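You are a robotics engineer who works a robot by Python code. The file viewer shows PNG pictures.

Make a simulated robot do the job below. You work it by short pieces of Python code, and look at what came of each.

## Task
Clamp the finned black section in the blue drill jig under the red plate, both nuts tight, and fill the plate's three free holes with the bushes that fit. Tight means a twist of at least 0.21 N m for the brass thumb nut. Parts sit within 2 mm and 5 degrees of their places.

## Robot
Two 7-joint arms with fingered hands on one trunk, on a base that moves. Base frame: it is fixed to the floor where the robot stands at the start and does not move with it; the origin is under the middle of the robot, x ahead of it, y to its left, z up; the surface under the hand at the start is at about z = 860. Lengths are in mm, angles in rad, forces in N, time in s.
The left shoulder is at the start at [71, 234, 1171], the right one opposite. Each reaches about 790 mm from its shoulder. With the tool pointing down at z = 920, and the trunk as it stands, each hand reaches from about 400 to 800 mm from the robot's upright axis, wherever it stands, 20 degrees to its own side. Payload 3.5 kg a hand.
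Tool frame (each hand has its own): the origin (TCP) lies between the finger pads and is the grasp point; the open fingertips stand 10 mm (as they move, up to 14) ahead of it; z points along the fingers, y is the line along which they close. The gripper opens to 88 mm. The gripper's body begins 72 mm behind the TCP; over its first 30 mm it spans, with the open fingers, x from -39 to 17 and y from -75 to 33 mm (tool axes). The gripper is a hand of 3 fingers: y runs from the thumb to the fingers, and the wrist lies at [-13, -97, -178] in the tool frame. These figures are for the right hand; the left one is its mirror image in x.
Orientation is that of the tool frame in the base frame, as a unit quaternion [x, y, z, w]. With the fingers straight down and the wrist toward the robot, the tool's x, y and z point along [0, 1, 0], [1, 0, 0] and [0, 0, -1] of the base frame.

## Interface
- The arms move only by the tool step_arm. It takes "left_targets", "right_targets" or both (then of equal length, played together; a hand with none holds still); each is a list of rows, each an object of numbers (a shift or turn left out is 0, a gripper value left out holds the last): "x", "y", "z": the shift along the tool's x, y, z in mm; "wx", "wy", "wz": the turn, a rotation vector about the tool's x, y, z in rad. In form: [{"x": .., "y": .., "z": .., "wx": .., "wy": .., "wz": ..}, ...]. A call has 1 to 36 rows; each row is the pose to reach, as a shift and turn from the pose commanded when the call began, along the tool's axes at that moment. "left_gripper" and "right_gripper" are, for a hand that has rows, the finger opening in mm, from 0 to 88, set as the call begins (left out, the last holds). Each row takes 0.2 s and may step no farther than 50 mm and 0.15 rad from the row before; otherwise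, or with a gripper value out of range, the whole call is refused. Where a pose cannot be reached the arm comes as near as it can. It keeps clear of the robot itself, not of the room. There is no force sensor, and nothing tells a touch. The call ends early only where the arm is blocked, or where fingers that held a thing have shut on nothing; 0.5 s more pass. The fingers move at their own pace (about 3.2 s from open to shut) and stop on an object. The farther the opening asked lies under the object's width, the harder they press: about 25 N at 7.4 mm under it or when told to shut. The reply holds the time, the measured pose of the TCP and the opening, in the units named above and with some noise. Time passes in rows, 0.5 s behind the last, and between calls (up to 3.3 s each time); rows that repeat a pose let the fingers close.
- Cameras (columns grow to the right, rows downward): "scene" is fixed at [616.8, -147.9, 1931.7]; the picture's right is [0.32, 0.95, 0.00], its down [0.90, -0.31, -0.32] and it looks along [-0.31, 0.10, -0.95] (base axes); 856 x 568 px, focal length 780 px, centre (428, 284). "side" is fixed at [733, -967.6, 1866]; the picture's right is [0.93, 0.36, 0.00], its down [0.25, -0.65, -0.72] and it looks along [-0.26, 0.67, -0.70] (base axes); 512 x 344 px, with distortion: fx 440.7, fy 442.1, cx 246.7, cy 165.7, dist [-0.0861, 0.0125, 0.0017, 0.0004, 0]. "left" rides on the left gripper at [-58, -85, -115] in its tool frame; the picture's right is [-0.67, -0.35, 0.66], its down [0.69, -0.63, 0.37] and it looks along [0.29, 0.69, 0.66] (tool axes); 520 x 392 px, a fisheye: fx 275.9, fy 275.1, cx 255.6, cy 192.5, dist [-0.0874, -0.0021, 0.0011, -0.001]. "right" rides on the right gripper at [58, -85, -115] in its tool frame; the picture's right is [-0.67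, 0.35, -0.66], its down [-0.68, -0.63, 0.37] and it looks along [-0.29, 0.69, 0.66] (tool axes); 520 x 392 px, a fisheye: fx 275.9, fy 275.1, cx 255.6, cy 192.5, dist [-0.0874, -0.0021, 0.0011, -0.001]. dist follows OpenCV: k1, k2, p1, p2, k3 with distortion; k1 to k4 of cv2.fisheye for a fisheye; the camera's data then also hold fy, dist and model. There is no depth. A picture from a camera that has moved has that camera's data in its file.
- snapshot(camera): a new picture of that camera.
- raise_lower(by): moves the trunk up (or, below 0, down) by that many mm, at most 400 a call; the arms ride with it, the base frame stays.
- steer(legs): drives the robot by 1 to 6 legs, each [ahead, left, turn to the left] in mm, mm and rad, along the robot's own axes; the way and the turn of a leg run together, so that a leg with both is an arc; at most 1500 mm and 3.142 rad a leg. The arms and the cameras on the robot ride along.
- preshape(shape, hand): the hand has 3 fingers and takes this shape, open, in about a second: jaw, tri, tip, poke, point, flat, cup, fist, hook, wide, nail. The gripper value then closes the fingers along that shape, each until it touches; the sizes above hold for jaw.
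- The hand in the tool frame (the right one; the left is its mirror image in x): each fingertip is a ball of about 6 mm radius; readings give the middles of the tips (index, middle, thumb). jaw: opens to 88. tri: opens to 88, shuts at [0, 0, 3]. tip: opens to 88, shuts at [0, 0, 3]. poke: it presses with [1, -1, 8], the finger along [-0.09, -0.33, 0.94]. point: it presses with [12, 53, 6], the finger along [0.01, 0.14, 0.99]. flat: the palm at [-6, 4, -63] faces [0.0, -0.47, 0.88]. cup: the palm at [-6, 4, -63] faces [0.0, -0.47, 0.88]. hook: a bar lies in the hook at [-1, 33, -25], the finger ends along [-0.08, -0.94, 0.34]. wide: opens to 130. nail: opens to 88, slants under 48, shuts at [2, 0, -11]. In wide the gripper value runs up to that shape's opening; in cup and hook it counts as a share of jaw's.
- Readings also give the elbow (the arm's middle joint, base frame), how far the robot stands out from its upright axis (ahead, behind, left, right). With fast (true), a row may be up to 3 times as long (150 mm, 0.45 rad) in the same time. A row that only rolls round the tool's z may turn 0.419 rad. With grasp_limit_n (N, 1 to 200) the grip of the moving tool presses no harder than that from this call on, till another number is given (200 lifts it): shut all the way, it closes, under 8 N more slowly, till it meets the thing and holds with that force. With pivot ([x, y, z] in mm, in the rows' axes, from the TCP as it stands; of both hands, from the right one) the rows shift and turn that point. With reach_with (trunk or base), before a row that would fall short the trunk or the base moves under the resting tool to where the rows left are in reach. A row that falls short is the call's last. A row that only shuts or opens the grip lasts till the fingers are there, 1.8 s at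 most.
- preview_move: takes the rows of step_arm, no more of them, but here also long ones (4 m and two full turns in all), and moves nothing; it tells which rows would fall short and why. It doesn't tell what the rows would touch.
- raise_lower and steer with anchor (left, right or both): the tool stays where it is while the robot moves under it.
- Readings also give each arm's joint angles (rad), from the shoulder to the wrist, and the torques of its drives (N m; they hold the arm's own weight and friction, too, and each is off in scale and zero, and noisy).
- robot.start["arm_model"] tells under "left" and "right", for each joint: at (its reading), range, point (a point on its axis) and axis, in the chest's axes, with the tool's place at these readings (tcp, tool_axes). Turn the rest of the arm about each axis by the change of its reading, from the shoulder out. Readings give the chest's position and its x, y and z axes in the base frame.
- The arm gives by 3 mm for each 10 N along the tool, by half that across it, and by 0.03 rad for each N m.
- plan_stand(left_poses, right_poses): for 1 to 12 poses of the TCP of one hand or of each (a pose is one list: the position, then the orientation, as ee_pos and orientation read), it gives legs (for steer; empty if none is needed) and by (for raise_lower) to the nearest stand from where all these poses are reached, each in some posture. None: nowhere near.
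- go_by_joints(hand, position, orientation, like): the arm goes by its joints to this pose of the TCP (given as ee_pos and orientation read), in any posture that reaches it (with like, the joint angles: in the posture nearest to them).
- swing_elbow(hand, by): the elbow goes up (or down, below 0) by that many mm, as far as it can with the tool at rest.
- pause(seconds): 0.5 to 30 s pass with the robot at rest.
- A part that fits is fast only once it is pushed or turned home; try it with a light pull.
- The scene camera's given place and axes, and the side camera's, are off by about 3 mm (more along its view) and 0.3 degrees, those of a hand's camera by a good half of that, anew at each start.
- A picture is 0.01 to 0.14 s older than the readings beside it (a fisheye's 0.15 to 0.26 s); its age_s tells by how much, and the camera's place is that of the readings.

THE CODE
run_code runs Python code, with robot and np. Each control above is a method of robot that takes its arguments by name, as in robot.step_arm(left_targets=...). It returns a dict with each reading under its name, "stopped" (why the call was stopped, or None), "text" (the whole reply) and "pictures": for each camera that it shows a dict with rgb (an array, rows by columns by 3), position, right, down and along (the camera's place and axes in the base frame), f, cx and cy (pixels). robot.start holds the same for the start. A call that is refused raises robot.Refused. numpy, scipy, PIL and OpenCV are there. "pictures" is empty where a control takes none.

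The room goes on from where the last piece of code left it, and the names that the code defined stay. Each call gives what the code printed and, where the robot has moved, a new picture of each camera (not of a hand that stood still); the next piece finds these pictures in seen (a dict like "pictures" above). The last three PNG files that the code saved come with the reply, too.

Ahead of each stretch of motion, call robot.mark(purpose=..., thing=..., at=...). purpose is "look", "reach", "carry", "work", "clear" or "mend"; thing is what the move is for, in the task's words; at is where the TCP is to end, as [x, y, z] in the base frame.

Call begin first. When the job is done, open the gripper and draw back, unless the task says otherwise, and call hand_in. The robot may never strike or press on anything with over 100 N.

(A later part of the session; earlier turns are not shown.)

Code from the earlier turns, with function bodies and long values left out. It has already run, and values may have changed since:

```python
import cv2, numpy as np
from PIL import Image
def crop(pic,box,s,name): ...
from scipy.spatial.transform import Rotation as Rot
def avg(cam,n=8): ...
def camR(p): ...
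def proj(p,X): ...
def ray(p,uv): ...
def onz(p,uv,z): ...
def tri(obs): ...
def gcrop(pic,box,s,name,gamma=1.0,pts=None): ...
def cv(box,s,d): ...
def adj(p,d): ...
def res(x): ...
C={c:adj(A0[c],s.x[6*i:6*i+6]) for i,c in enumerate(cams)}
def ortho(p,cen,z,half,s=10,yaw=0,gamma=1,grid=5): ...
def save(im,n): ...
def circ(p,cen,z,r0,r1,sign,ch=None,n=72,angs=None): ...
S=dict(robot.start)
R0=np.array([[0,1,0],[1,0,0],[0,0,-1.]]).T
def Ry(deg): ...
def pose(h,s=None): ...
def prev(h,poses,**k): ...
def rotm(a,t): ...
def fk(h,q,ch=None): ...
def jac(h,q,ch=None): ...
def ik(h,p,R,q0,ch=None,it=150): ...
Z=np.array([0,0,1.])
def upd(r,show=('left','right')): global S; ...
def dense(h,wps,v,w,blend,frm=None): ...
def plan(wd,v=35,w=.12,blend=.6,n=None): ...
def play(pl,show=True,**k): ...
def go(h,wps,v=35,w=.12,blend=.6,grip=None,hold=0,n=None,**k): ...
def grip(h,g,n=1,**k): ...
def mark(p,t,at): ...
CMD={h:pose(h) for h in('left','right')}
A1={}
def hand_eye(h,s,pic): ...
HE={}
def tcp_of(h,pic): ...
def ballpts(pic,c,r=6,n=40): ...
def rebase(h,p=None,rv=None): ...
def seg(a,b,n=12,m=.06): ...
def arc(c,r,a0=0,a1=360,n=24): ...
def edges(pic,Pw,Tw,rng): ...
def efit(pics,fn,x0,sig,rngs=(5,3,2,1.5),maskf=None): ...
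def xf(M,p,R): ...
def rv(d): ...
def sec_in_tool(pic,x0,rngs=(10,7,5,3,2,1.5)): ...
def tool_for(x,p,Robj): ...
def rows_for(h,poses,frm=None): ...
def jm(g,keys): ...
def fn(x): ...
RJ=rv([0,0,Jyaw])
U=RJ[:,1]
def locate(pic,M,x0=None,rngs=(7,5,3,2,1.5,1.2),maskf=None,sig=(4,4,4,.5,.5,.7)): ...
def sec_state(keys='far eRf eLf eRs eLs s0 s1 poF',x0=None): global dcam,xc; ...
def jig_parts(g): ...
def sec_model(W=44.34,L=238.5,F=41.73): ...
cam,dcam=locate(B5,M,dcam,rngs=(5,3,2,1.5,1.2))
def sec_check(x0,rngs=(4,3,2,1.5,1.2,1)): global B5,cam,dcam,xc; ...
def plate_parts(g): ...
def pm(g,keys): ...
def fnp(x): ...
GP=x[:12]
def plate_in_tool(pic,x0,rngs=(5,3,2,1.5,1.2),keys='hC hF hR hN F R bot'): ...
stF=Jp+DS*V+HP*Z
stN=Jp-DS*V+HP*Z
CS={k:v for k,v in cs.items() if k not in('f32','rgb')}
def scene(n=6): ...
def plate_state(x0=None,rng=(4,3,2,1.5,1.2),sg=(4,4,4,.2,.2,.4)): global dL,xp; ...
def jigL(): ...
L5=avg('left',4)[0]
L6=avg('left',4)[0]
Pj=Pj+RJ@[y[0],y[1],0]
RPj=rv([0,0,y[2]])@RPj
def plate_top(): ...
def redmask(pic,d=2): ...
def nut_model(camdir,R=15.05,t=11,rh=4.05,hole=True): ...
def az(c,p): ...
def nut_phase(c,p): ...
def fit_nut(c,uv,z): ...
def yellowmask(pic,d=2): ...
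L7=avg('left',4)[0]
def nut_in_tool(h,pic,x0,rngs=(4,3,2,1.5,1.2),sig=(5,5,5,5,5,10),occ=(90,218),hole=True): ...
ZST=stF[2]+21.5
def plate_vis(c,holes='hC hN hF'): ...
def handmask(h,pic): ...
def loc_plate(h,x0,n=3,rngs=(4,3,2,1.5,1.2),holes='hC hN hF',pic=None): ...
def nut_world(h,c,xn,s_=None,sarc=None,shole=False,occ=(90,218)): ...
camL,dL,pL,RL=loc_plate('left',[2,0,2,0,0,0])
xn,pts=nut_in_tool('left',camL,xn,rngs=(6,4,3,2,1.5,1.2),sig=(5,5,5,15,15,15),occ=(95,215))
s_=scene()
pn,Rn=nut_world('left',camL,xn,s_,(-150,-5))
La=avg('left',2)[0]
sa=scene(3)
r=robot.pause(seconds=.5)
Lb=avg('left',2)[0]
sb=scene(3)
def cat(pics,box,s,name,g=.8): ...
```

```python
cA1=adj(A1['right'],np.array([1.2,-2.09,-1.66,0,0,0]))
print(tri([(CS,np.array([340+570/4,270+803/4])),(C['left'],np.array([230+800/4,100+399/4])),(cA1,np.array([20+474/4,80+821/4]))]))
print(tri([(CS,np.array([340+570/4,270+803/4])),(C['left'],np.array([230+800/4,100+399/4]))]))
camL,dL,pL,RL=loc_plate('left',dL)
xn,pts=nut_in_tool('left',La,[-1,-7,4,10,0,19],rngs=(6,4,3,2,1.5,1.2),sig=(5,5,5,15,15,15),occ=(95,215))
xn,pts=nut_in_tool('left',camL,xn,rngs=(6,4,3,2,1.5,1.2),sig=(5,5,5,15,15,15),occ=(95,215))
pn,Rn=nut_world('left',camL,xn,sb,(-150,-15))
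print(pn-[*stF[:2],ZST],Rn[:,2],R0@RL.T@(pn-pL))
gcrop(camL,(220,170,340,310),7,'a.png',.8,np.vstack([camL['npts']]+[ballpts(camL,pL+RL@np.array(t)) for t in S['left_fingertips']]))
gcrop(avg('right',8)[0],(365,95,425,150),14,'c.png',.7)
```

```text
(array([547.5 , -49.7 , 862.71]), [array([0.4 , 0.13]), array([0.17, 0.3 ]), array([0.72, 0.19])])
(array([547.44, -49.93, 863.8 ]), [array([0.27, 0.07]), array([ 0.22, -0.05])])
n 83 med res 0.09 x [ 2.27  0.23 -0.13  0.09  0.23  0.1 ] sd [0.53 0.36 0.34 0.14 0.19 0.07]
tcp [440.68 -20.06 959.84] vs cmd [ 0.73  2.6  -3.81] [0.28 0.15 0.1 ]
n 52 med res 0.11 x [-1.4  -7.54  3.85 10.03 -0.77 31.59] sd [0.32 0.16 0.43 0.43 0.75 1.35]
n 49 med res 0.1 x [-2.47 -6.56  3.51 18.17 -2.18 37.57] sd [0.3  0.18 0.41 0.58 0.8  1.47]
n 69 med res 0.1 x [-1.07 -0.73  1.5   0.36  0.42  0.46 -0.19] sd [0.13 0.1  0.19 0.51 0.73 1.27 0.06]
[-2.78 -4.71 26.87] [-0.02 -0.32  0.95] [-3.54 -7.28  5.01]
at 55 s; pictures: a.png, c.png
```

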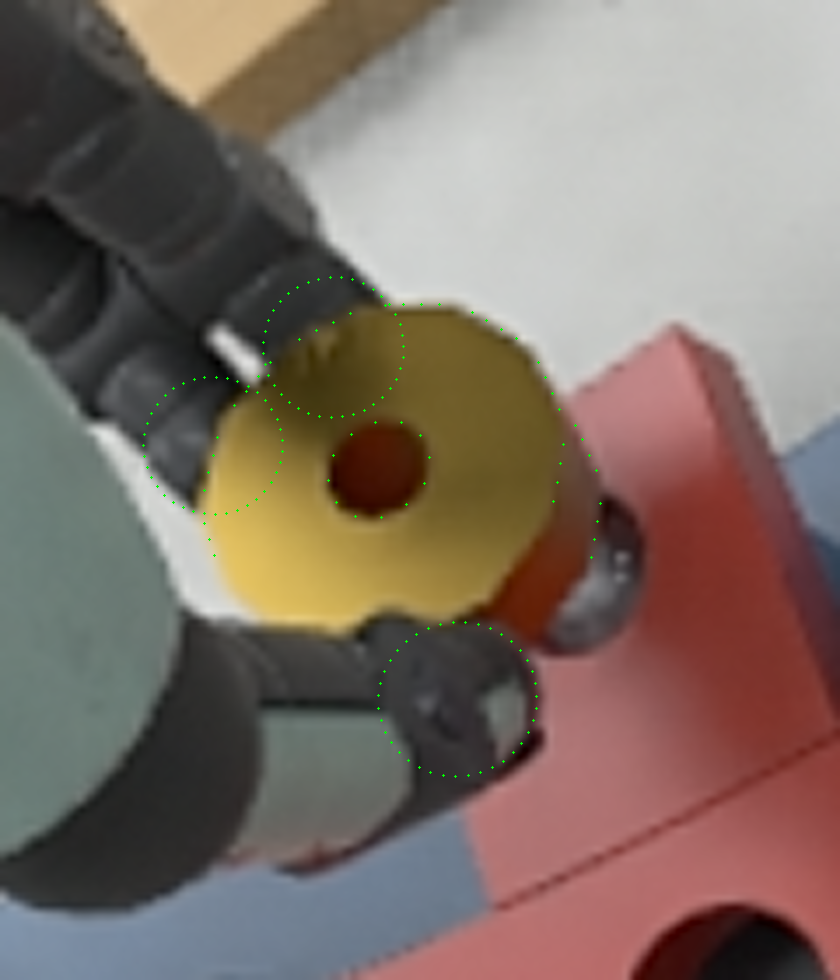

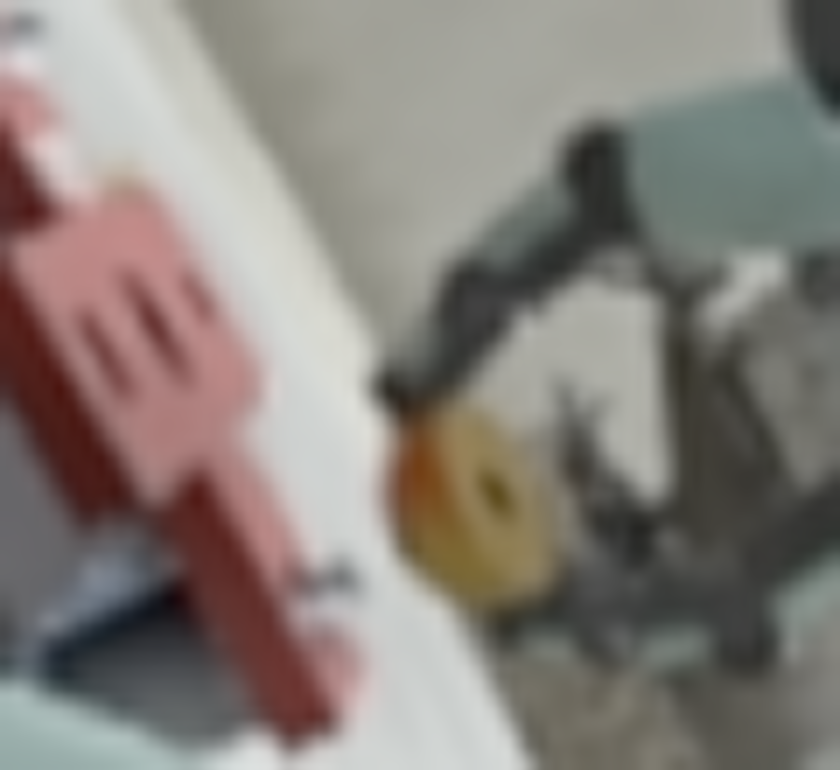

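```python
CMD['left']=(pL,CMD['left'][1]);R0c=CMD['left'][1]
Nt=Pj+25*U;pe=Nt+np.array([3.4,5.6,10.8])
mark('mend','brass thumb nut',pe)
go('left',[(pe+14*Z,R0c),(pe,R0c,4)],v=14,blend=.6,hold=1);print(S['left_fingertips'])
camL,dL,pL,RL=loc_plate('left',dL,holes='hC hF')
xn,pts=nut_in_tool('left',camL,[-3,-6,4,8,0,37],rngs=(6,4,3,2,1.5,1.2),sig=(5,5,5,15,15,15),occ=(95,215))
pn,Rn=nut_world('left',camL,xn);print(RJ.T@(pn-Pj),Rn[:,2])
gcrop(camL,(200,130,420,350),5,'a.png',.8,np.vstack([pts,camL['pts']]))
gcrop(avg('side',6)[0],(235,125,295,180),16,'b.png',.8)
```

```text
t 57.1 left [400.8  15.  938.7] err [-2.18 -0.87 -0.66] rot err deg [0.16 0.   0.  ] open 20.2 q [0.981, 0.497, -1.227, 2.019, 1.093, -2.075, 2.239] tq [10.45, 0.29, 4.2, 2.55, -0.05, 0.16, -0.02]
[[-4.9, 15.8, 3.8], [8.4, 14.9, 1.2], [-0.4, -19.2, 2.8]]
n 88 med res 0.09 x [3.02 1.61 1.48 0.02 0.08 0.13] sd [0.18 0.45 0.18 0.16 0.08 0.07]
tcp [403.13  16.97 941.19] vs cmd [0.15 1.09 1.84] [ 0.09 -0.01  0.12]
n 39 med res 0.08 x [-2.32 -5.68  3.48  9.16 -2.93 39.36] sd [0.56 0.31 0.75 0.74 0.81 1.43]
[ 1.04 26.21 16.1 ] [-0.05 -0.16  0.99]
at 57 s; pictures: scene, left, side, a.png, b.png
```

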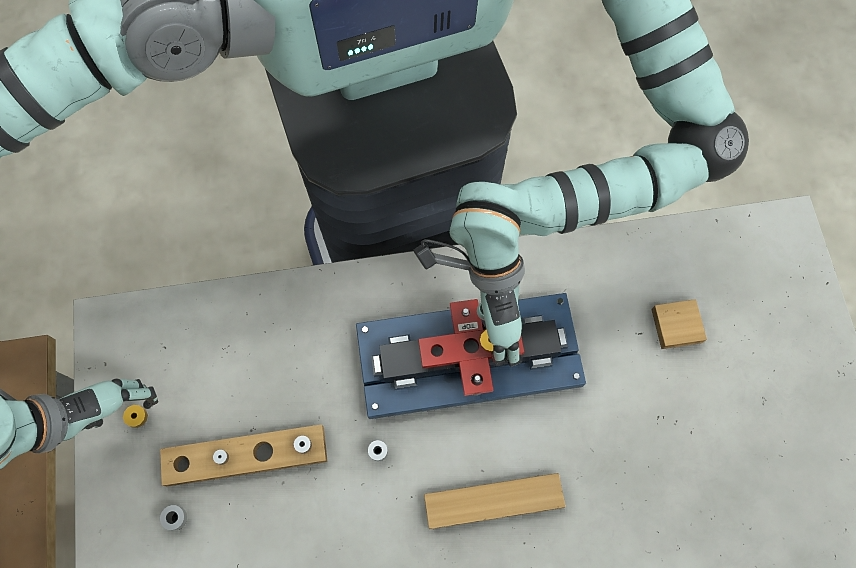

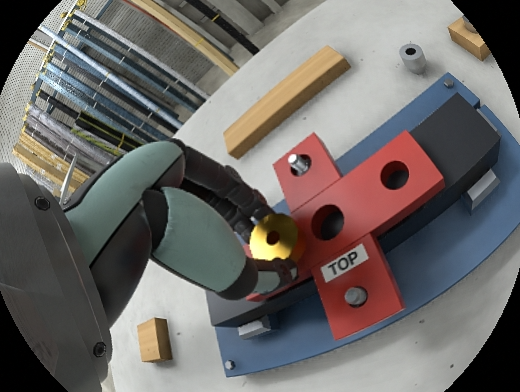

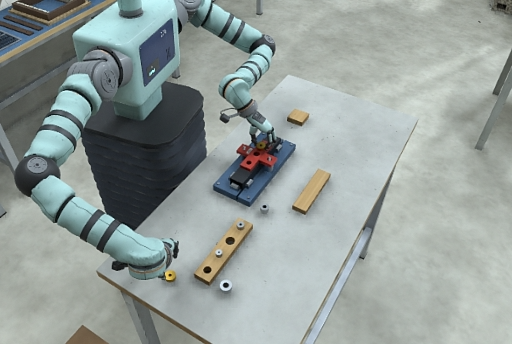

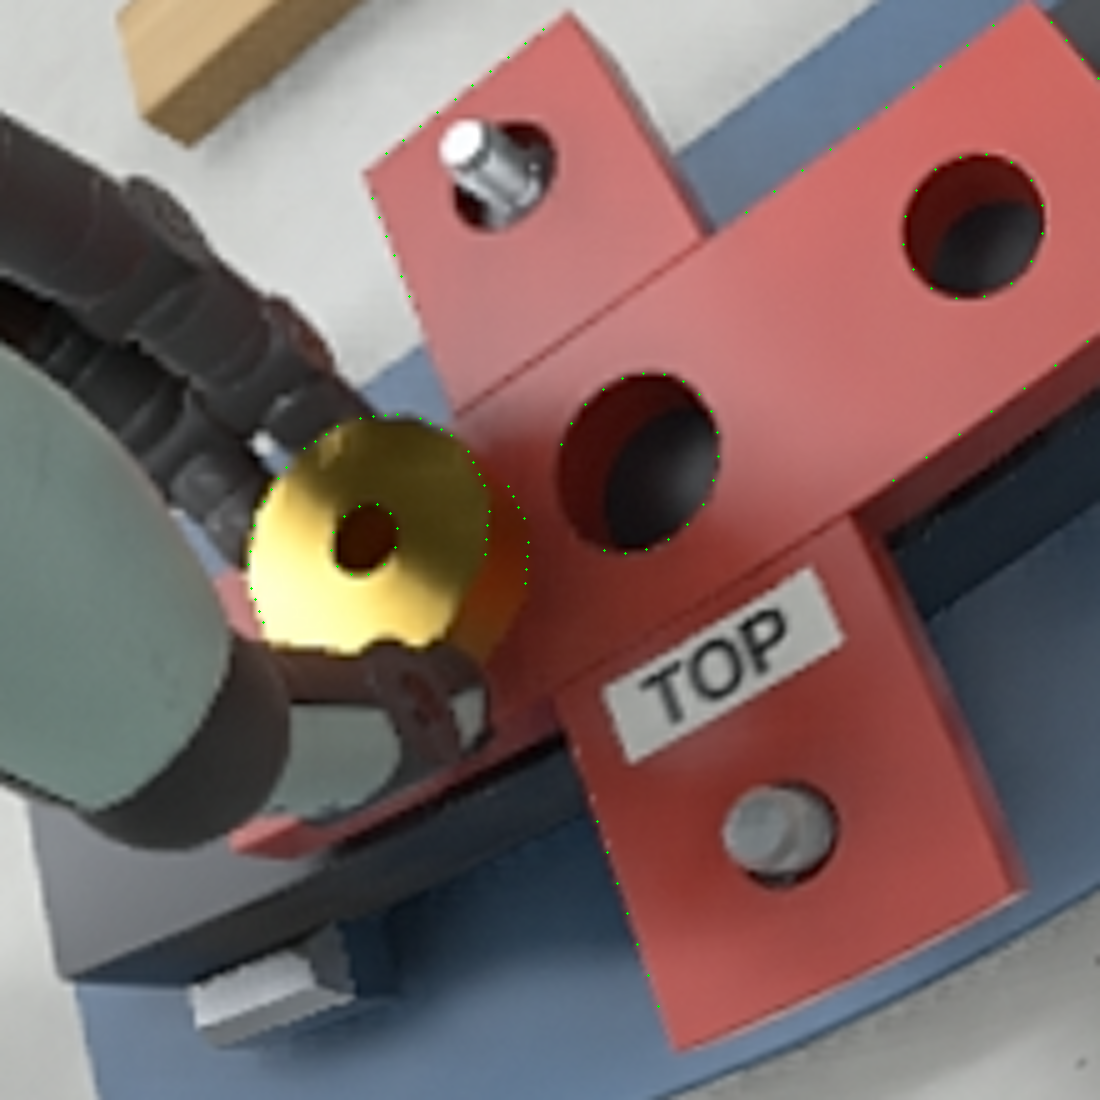

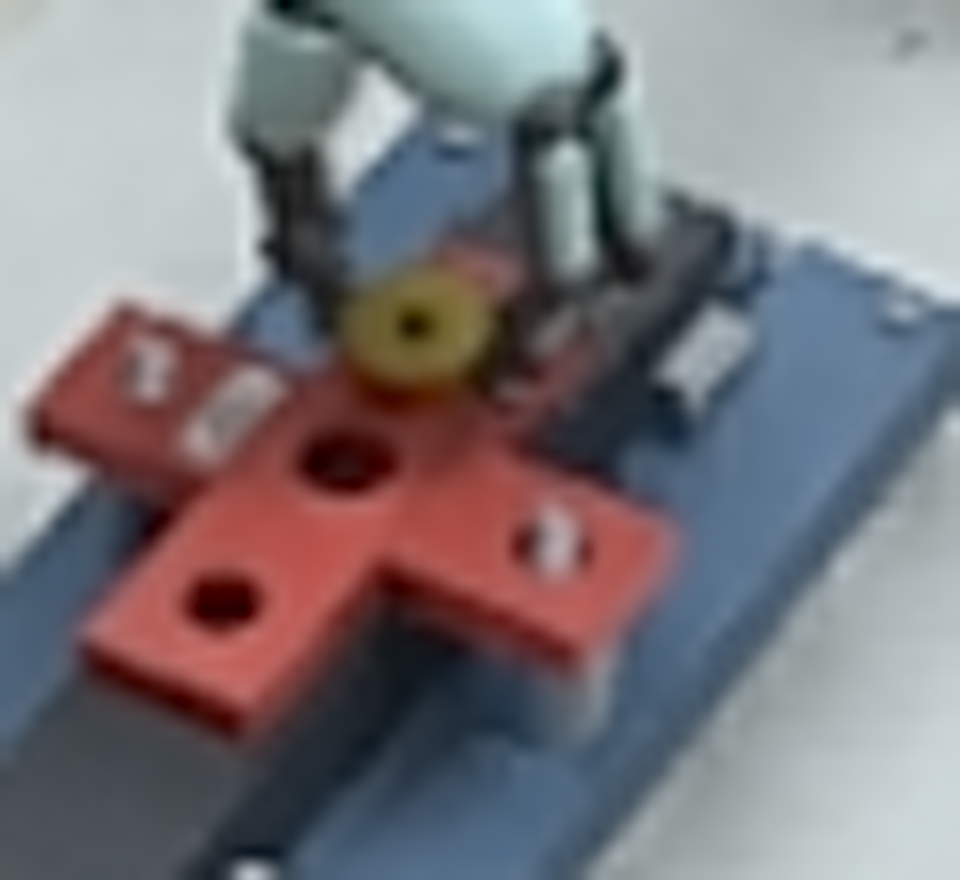

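```python
grip('left',40,1)
camL,dL,pL,RL=loc_plate('left',dL,holes='hC hF');s_=scene()
xn,pts=nut_in_tool('left',camL,[-2.5,-5,5,0,0,39],rngs=(6,4,3,2,1.5,1.2),sig=(5,5,5,.5,.5,15),occ=(95,200))
pn,Rn=nut_world('left',camL,xn);print(RJ.T@(pn-Pj),Rn[:,2])
pn,Rn=nut_world('left',camL,xn,s_,(-150,-30),occ=(95,200));print(RJ.T@(pn-Pj),Rn[:,2],R0@RL.T@(pn-pL))
gcrop(camL,(220,170,340,310),7,'a.png',.8,np.vstack([camL['npts']]+[ballpts(camL,pL+RL@np.array(t)) for t in S['left_fingertips']]))
gcrop(s_,(455,315,525,375),14,'b.png',.8,s_['npts'])
```

```text
t 58.5 left [401.5  15.6 939.4] err [-1.48 -0.27  0.04] rot err deg [0.16 0.   0.  ] open 39.8 q [0.981, 0.497, -1.227, 2.018, 1.091, -2.075, 2.238] tq [11.09, 1.2, 5.0, 2.92, -0.29, -0.12, -0.02]
[[-4.5, 26.3, 2.7], [8.9, 26.4, 3.1], [1.0, -26.5, 3.5]]
n 86 med res 0.09 x [ 1.75  1.02  1.05 -0.04  0.13  0.27] sd [0.17 0.45 0.18 0.16 0.08 0.07]
tcp [403.21  16.1  939.93] vs cmd [0.23 0.23 0.58] [0.11 0.02 0.11]
n 43 med res 0.1 x [-2.87 -4.71  3.95  1.05 -0.52 40.82] sd [0.52 0.28 0.66 0.66 0.51 1.37]
[ 0.55 26.22 15.32] [-0.01 -0.02  1.  ]
n 71 med res 0.11 x [-0.68 -0.42  0.82 -0.41  0.14 -0.08 -0.04] sd [0.15 0.11 0.21 0.48 0.5  1.21 0.07]
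[-0.04 25.69 16.15] [-0.01 -0.01  1.  ] [-3.55 -5.12  4.78]
at 59 s; pictures: scene, left, side, a.png, b.png
```

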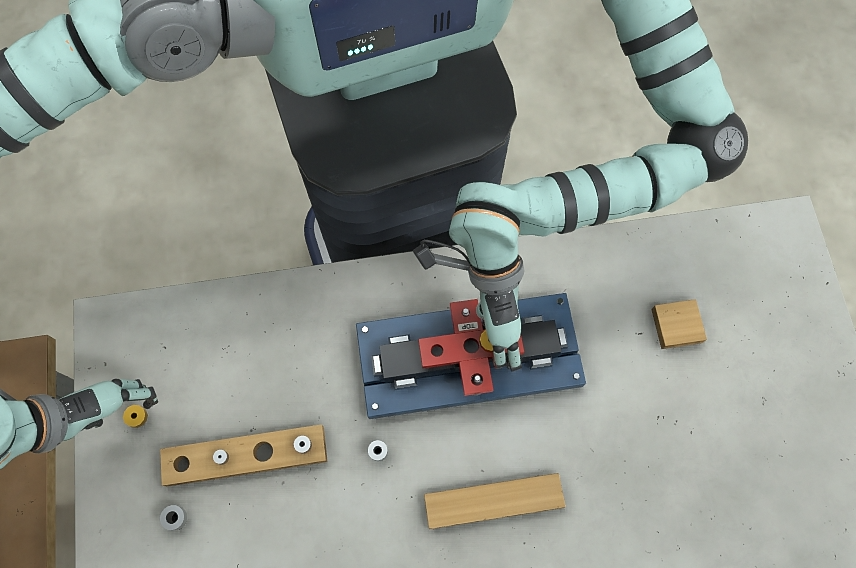

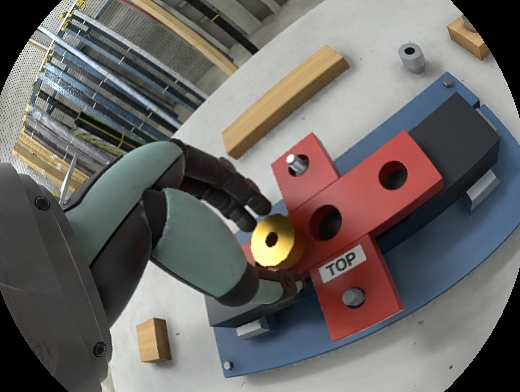

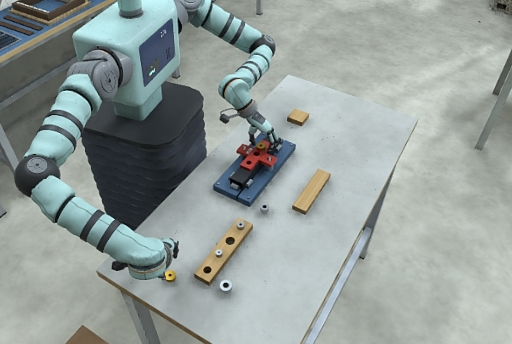

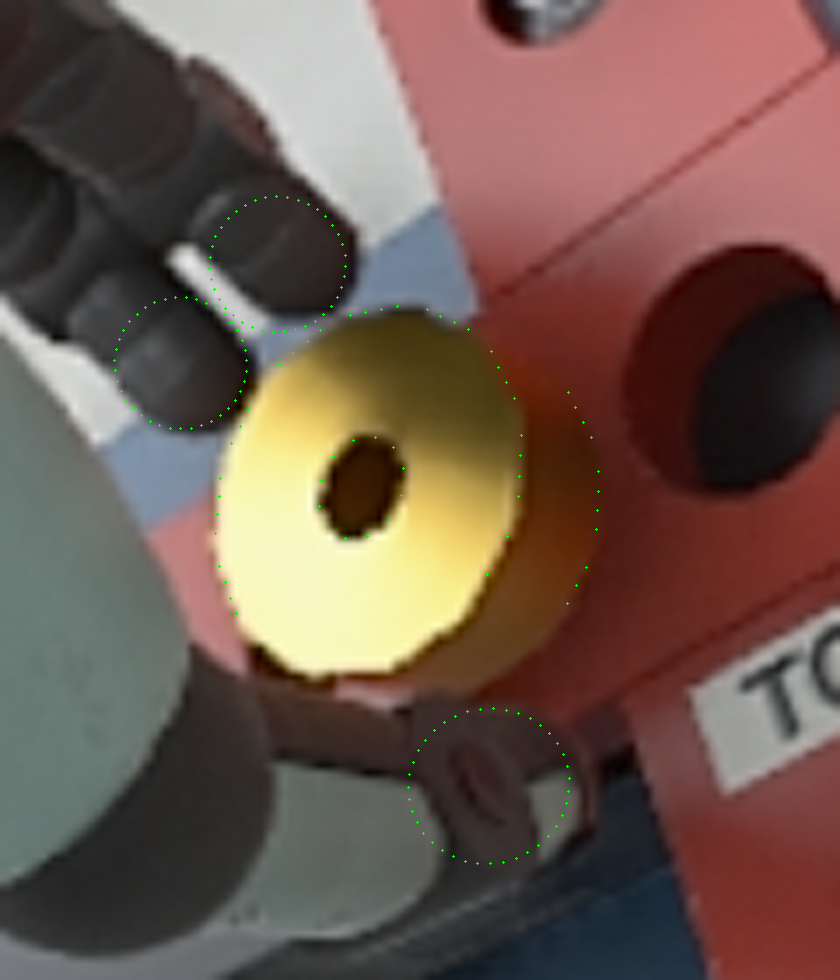

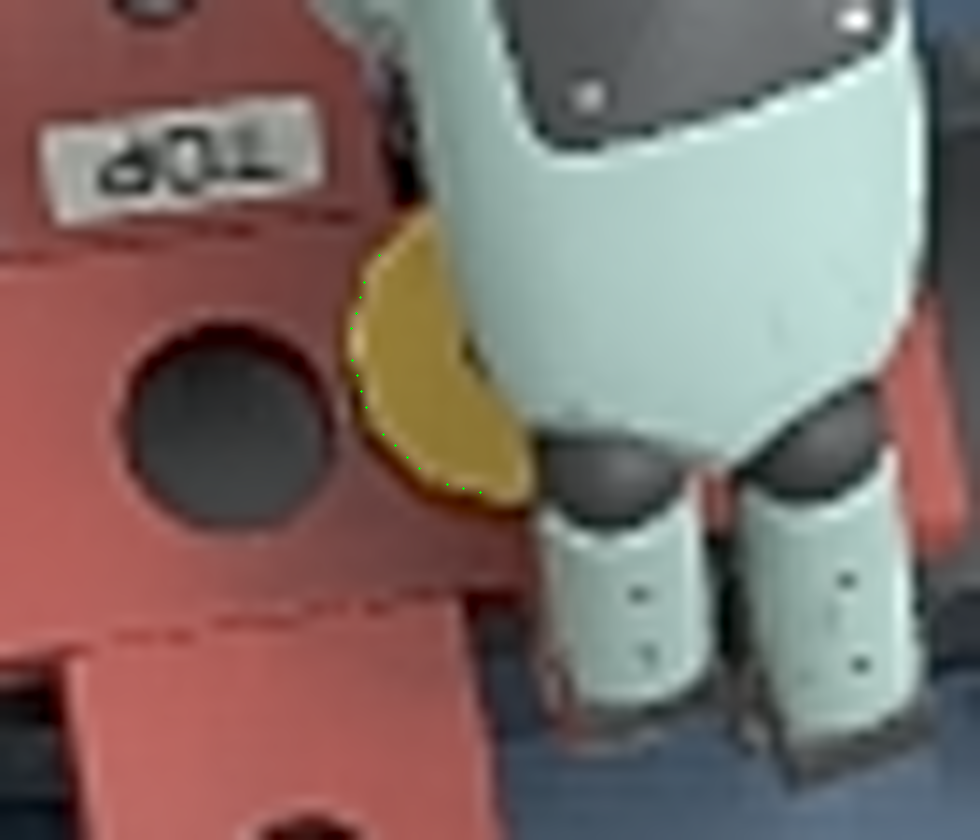

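```python
HN=16
CMD['left']=(pL,CMD['left'][1]);Rg=Ry(-6)
G=pn-Rg@np.array([1.0,-1.3,0])-2.0*Z
mark('reach','brass thumb nut',G)
go('left',[(G,Rg)],v=6,blend=.3)
grip('left',0,1,grasp_limit_n=7)
def nut_state(h,x0,holes='hC hN hF',sarc=None,occ=(95,215),sig=(5,5,5,10,10,15),hole=True):
    global xn,cam_,pT,RT,pn,Rn
    cam_,DH[h],pT,RT=loc_plate(h,DH[h],holes=holes)
    xn,pts=nut_in_tool(h,cam_,x0,rngs=(5,4,3,2,1.5,1.2),sig=sig,occ=occ,hole=hole)
    pn,Rn=nut_world(h,cam_,xn);print('nut in plate frame',RJ.T@(pn-Pj),'tilt',np.degrees(RJ.T@Rn[:,2])[:2])
    s_=scene(4)
    if sarc:
        pn,Rn=nut_world(h,cam_,xn,s_,sarc,occ=occ);print('with scene',RJ.T@(pn-Pj),np.degrees(RJ.T@Rn[:,2])[:2],'in tool',R0@RT.T@(pn-pT));pts=cam_['npts']
    box=(220,170,360,320) if h=='left' else (151,170,291,320)
    gcrop(cam_,box,6,'a.png',.8,np.vstack([pts,cam_['pts']]+[ballpts(cam_,pT+RT@np.array(t)) for t in S[h+'_fingertips']]))
    c=proj(s_,pn)[0].astype(int);gcrop(s_,(c[0]-35,c[1]-30,c[0]+35,c[1]+30),10,'b.png',.8,proj(s_,xf(nut_model(None,15),pn,Rn)[:,:3]))
DH={'left':dL,'right':np.zeros(6)}
nut_state('left',[-1,1,2,0,0,17],holes='hC hF')
```

```text
t 59.5 left [398.5   8.7 942.5] err [-2.36 -1.13 -0.2 ] rot err deg [ 0.49 -0.03 -0.16] open 40.2 q [0.995, 0.513, -1.237, 2.032, 1.059, -1.981, 2.114] tq [11.6, 1.71, 4.93, 3.1, -0.32, -0.05, -0.05]
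t 60.9 left [398.4   8.7 942.6] err [-2.46 -1.13 -0.1 ] rot err deg [ 0.49 -0.03 -0.16] open 23.1 q [0.995, 0.513, -1.237, 2.032, 1.059, -1.981, 2.114] tq [11.13, 1.27, 5.08, 2.67, -0.29, -0.07, -0.03]
[[-5.2, 17.1, 3.1], [9.1, 18.2, 3.1], [0.7, -19.8, 3.3]]
n 77 med res 0.09 x [1.71 1.   1.09 0.15 0.16 0.16] sd [0.19 0.65 0.2  0.22 0.08 0.12]
tcp [400.89   9.62 942.76] vs cmd [ 0.03 -0.21  0.06] [ 0.41 -0.01 -0.06]
n 41 med res 0.1 x [-2.05  0.88  2.21  1.14  1.15 17.01] sd [0.63 0.38 0.82 0.59 0.63 1.48]
nut in plate frame [-0.7  25.3  16.43] tilt [ 1.29 -1.45]
at 61 s; pictures: scene, left, side, a.png, b.png
```

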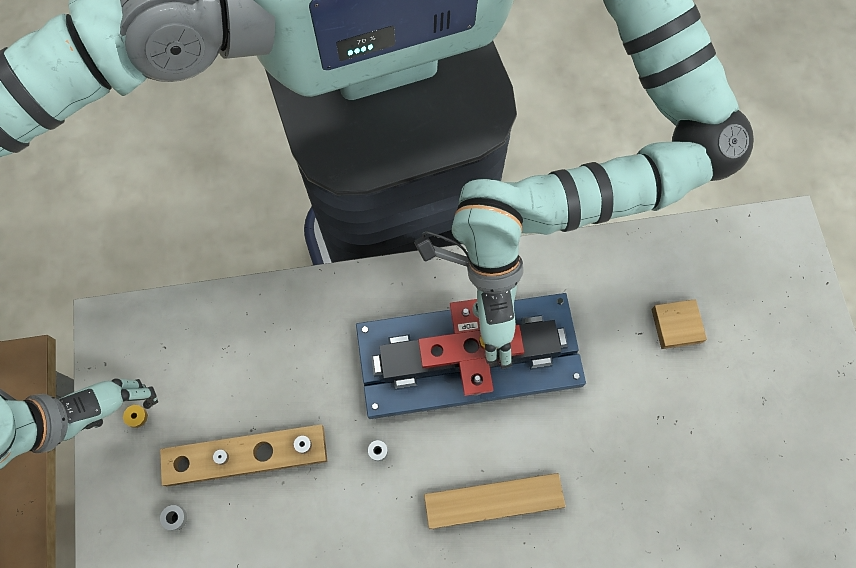

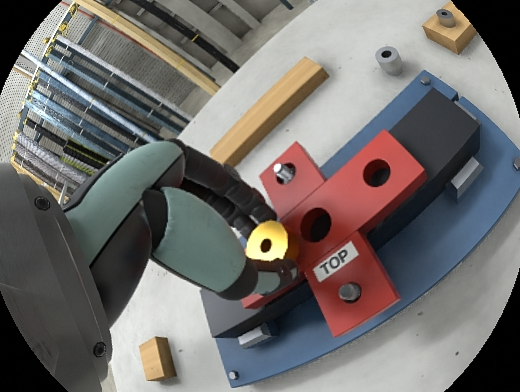

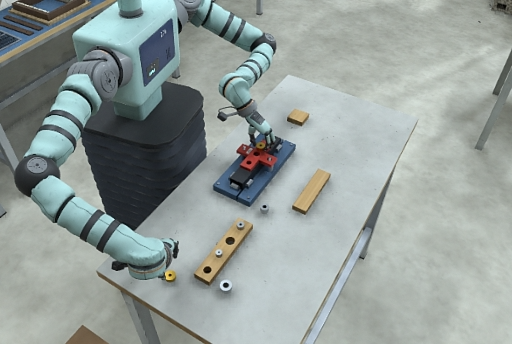

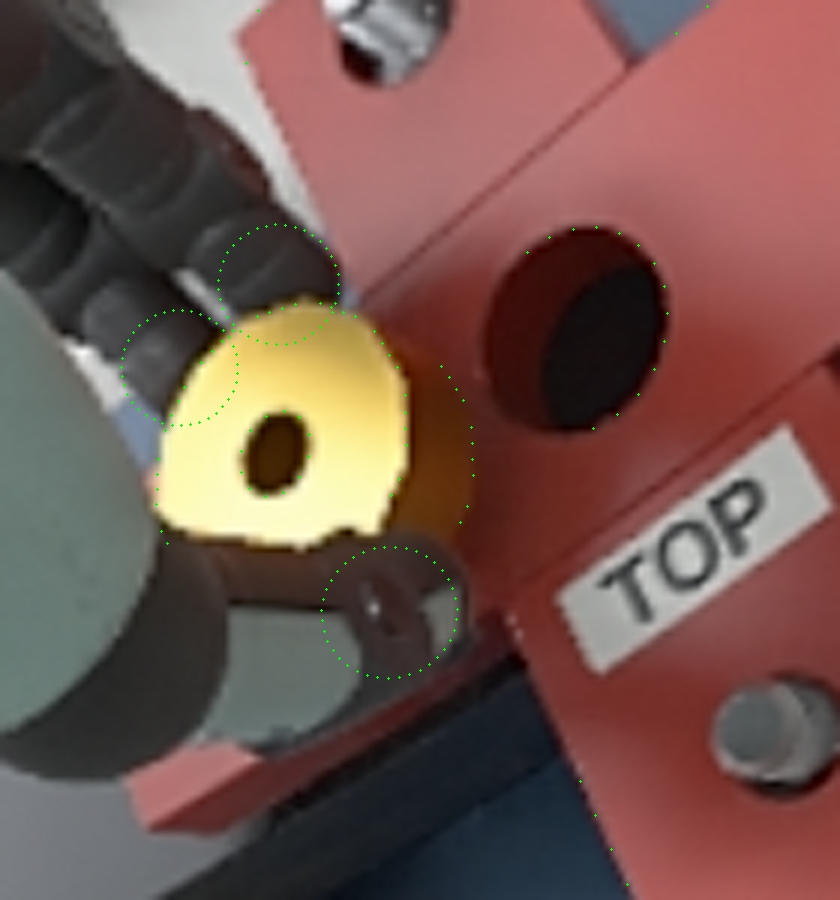

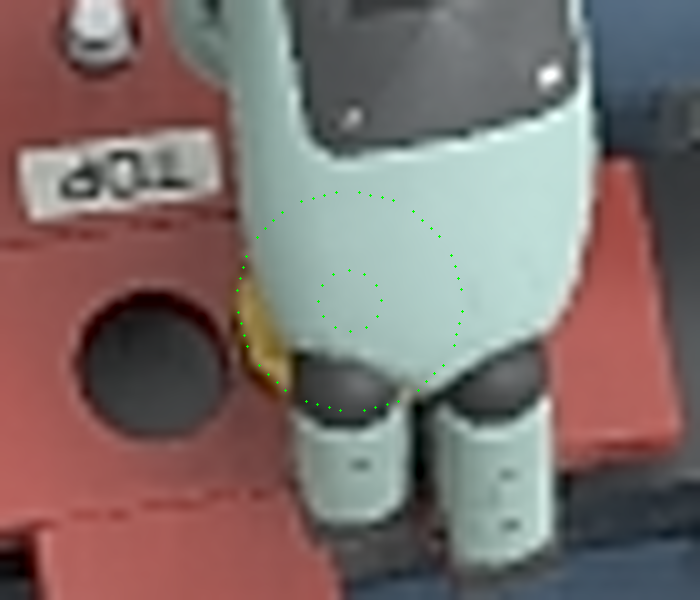

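```python
cv6=loc_plate('left',[2,-1,2.8,0,0,0],pic=L6)[0];cv7=loc_plate('left',[2,-1,1,0,0,0],pic=L7)[0];cv5=loc_plate('left',[2,-1,1,0,0,0],pic=L5)[0]
def tipfit(st,views):
    f=lambda x:[(c,arc(x[:3],x[3],n=24)) for c in views]
    x=efit(None,f,[st[0],st[1],ZST,2.9],[1,1,2,.5],(2,1.5,1.2,1));print(x[:3]-[*st[:2],ZST],x[3])
    ims=[]
    for c,M in f(x):
        u=proj(c,x[:3])[0].astype(int);gcrop(c,(u[0]-16,u[1]-16,u[0]+16,u[1]+16),10,'t.png',1,proj(c,M[:,:3]));ims.append(np.array(Image.open('t.png')))
    import os;os.remove('t.png')
    return x[:3],np.hstack(ims)
tF,im=tipfit(stF,[cv6,cv7,camL,cam_]);save(im,'c.png')
tN,im=tipfit(stN,[cv5,camL,cam_,cam])
xin=np.array([-1.8,1.07,1.85,0,0,0]);Y0=0
TF=(tF+np.array([*stF[:2],ZST]))/2
p0,R0c=CMD['left'];CMD['left']=(pT,rv([.25,0,0])@R0c)
pe,Re=tool_for(xin,TF+(HN+3)*Z,rv([0,0,Y0]))
mark('carry','brass thumb nut',pe-4*Z)
go('left',[(pT+18*Z,R0c,8),(pe+5*Z,Re),(pe,Re,4)],v=16,blend=.5,hold=1);print(S['left_fingertips'])
nut_state('left',xn);print('nut vs stud',pn-TF-HN*Z,'by grip',pT+RT@R0.T@xin[:3]-TF-HN*Z)
```

```text
n 149 med res 0.11 x [ 1.91 -1.08  2.7  -0.26  0.27  0.07] sd [0.18 0.14 0.13 0.08 0.09 0.04]
tcp [510.79  -3.04 914.53] vs cmd [109.94 -12.88 -28.17] [ -0.13   0.1  -51.68]
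n 116 med res 0.11 x [ 3.07 -0.96  0.19 -0.08  0.11  0.1 ] sd [0.08 0.09 0.09 0.08 0.06 0.03]
tcp [511.68  -4.01 874.4 ] vs cmd [110.82 -13.84 -68.3 ] [  0.02   0.28 -53.27]
n 78 med res 0.1 x [ 2.61 -0.66  1.03 -0.21 -0.15  0.04] sd [0.32 0.24 0.35 0.08 0.17 0.06]
tcp [396.16 -15.22 924.59] vs cmd [ -4.69 -25.05 -18.11] [ -1.58   0.84 -50.68]
n 95 med res 0.1 x [440.07 -22.63 937.89   2.97] sd [0.04 0.04 0.05 0.02]
[ 0.12  0.03 -0.06] 2.9702761706096528
n 89 med res 0.1 x [350.17  -6.36 938.02   3.06] sd [0.03 0.03 0.05 0.02]
[ 0.2  -0.    0.07] 3.055823206511955
t 63.2 left [440.6 -24.1 956.4] err [-1.21 -0.38  1.33] rot err deg [-0.16 -0.32 -0.49] open 22.9 q [1.08, 0.387, -1.199, 1.817, 1.103, -1.988, 2.143] tq [11.97, 1.35, 5.37, 2.93, -0.37, -0.1, 0.0]
[[-5.4, 16.2, 2.9], [9.1, 18.2, 3.1], [0.7, -19.8, 3.3]]
n 95 med res 0.09 x [ 2.64 -0.1  -0.05  0.12  0.58  0.24] sd [0.6  0.32 0.33 0.14 0.22 0.06]
tcp [442.12 -23.98 955.13] vs cmd [ 0.32 -0.26  0.06] [-0.03  0.33 -0.16]
n 53 med res 0.12 x [-1.76  0.99  1.73 -1.34 -0.52 16.42] sd [0.37 0.22 0.51 0.55 0.64 1.43]
nut in plate frame [46.07 -0.45 28.32] tilt [-0.42  1.31]
nut vs stud [ 0.37 -0.33  2.95] by grip [ 0.33 -0.26  3.07]
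at 63 s; pictures: scene, left, side, c.png, a.png, b.png
```

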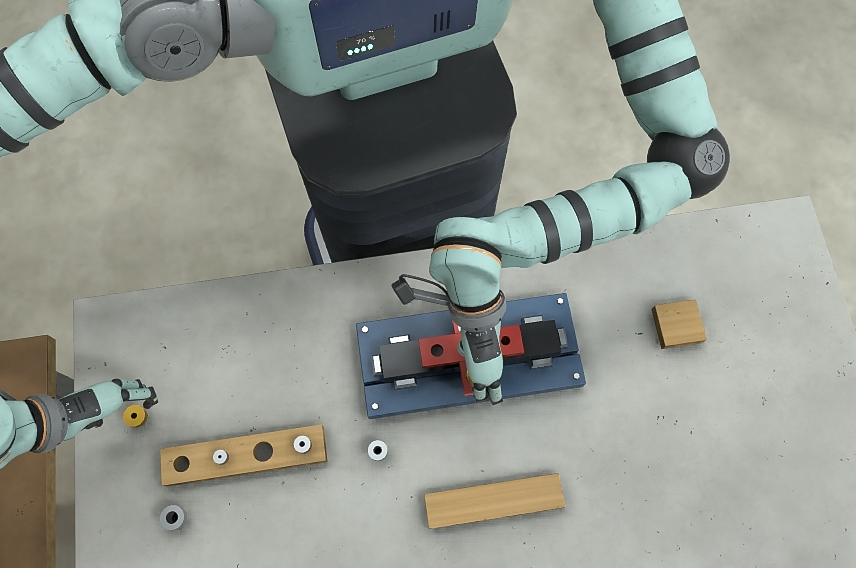

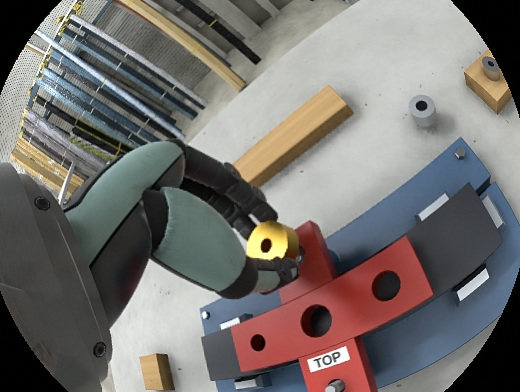

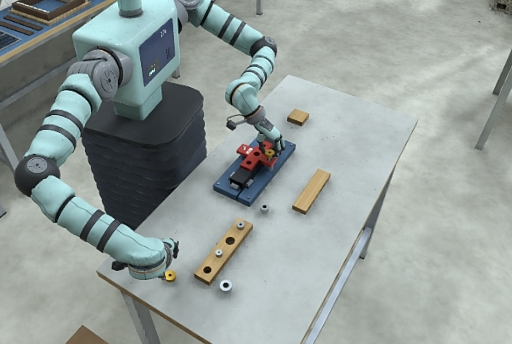

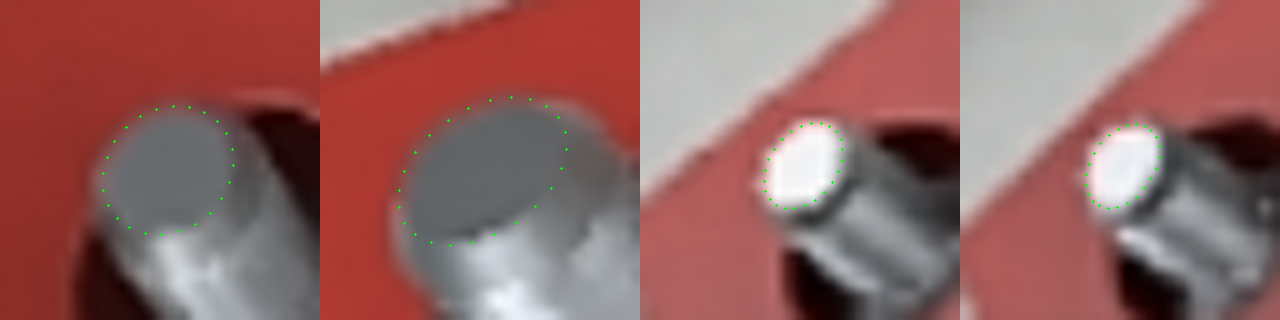

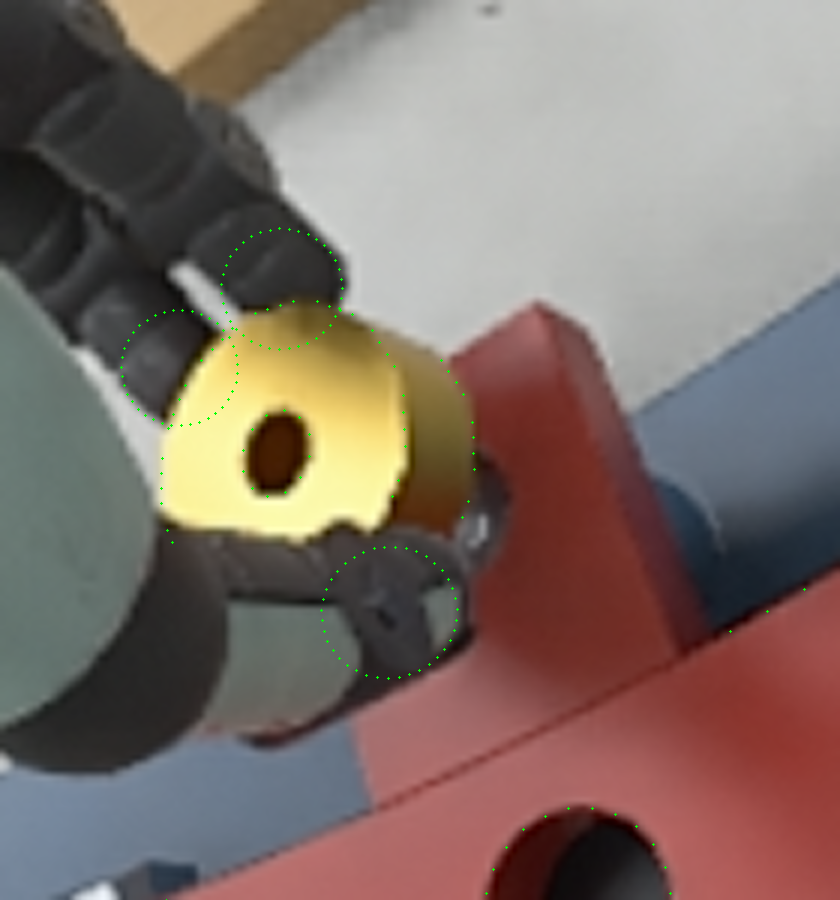

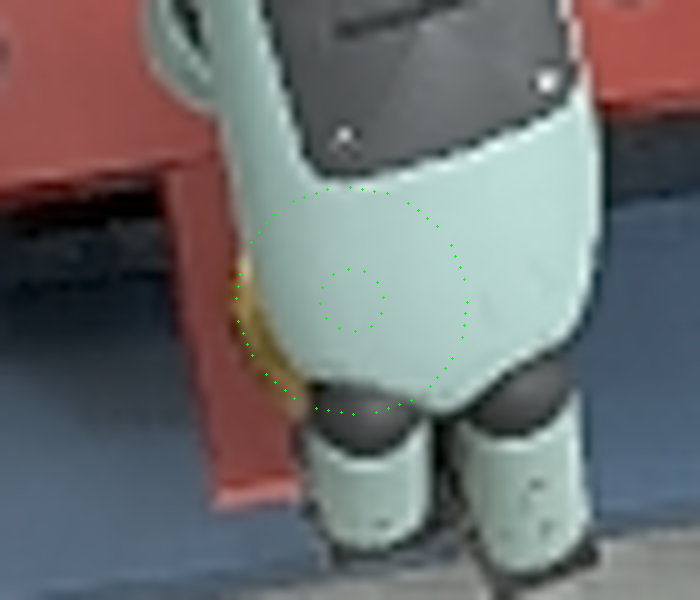

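```python
HE['left']=(np.array([-56.85,-83.3,-115]),HE['left'][1])
pT,RT=tcp_of('left',cam_);xin=np.array([-.1,2.2,1.8,0,0,0]);xn[:2]+=[1.7,1.15]
CMD['left']=(pT,rv([-.1,0,-.3])@CMD['left'][1])
go('left',[(*tool_for(xin,TF+(HN+2)*Z,rv([0,0,0])),1.5),tool_for(xin,TF+(HN-2.2)*Z,rv([0,0,0]))],v=1.8,blend=.3,hold=1);print(S['left_fingertips'])
nut_state('left',xn);print('nut vs stud',pn-TF-HN*Z,'by grip',pT+RT@R0.T@xin[:3]-TF-HN*Z)
```

```text
t 64.5 left [439.4 -24.3 949.4] err [-0.71  0.55 -0.52] rot err deg [ 0.   -0.16  0.  ] open 22.9 q [1.073, 0.38, -1.204, 1.806, 1.091, -1.986, 2.15] tq [12.26, 0.19, 5.2, 2.81, -0.3, -0.03, 0.0]
[[-5.4, 16.2, 2.9], [9.1, 18.2, 3.1], [0.7, -19.8, 3.3]]
n 92 med res 0.09 x [ 2.82  1.54 -0.43  0.16  0.52  0.23] sd [0.47 0.28 0.31 0.13 0.18 0.06]
tcp [439.91 -24.02 950.01] vs cmd [-0.2   0.82  0.08] [0.08 0.31 0.29]
n 51 med res 0.12 x [-0.22  2.01  2.05 -1.1  -0.75 15.17] sd [0.41 0.24 0.57 0.58 0.77 1.47]
nut in plate frame [45.22  0.38 23.5 ] tilt [-0.62  0.91]
nut vs stud [-0.32  0.63 -1.87] by grip [-0.2   0.82 -2.12]
at 65 s; pictures: scene, left, side, a.png, b.png
```

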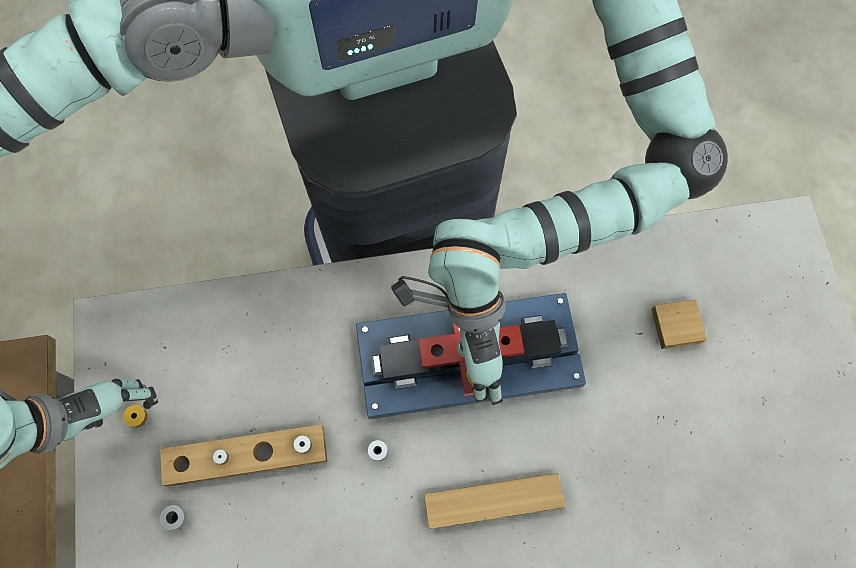

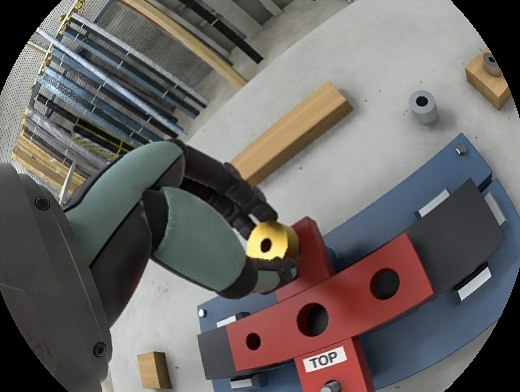

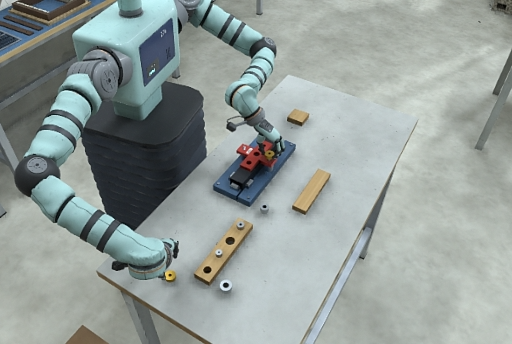

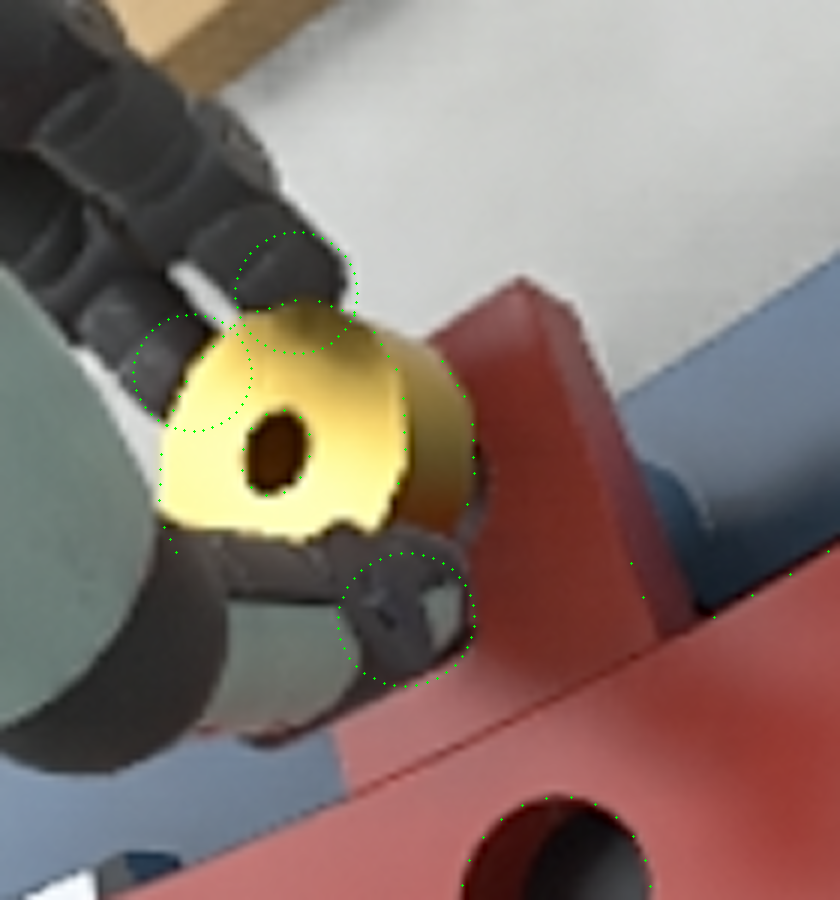

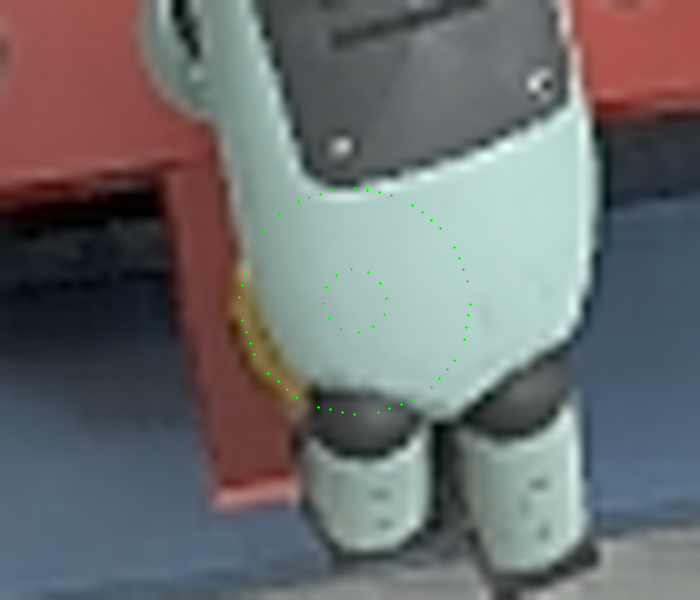

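```python
print(jac('left',S['left_joint angles']).round(3)*100)
CMD['left']=(CMD['left'][0]+np.array([-.1,.4,0]),CMD['left'][1])
go('left',[tool_for(xin,TF+(HN-4)*Z,rv([0,0,0]))],v=1.5,blend=.3,hold=1);print(S['left_fingertips'])
nut_state('left',xn);print('nut vs stud',pn-TF-HN*Z,'by grip',pT+RT@R0.T@xin[:3]-TF-HN*Z)
```

```text
[[ 22.6  29.3  18.9 -24.7 -17.8  -8.4   1. ]
 [-12.7  48.2  -7.6 -19.3  -1.4 -16.   -3. ]
 [ 39.8  -3.1  30.9  15.   -9.7  -3.5   0.8]
 [ -1.3  51.5 -85.5 -46.1  -3.  -88.1 -60.6]
 [-95.5 -26.  -21.7  -9.4  99.5  47.2   0.1]
 [-29.6  81.7  47.  -88.2  -9.1  -4.3  79.5]]
t 65.4 left [440.7 -24.4 947.8] err [ 0.59  0.45 -0.32] rot err deg [ 0.   -0.16  0.  ] open 22.9 q [1.07, 0.38, -1.208, 1.806, 1.086, -1.984, 2.15] tq [12.02, -0.6, 5.02, 3.59, 0.02, 0.21, 0.02]
[[-5.4, 16.2, 2.9], [10.2, 18.0, 2.4], [0.5, -18.3, 3.5]]
n 90 med res 0.1 x [ 3.88  0.89 -0.12  0.26  0.25  0.19] sd [0.58 0.3  0.31 0.13 0.22 0.07]
tcp [439.94 -24.53 947.8 ] vs cmd [-0.16  0.32 -0.32] [0.03 0.14 0.25]
n 47 med res 0.12 x [-0.85  1.47  3.48  0.14  0.72 16.89] sd [0.48 0.26 0.62 0.54 0.65 1.67]
nut in plate frame [44.83 -0.76 22.73] tilt [ 0.88 -0.01]
nut vs stud [-0.91 -0.42 -2.64] by grip [-0.17  0.31 -4.32]
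at 65 s; pictures: scene, side, a.png, b.png
```

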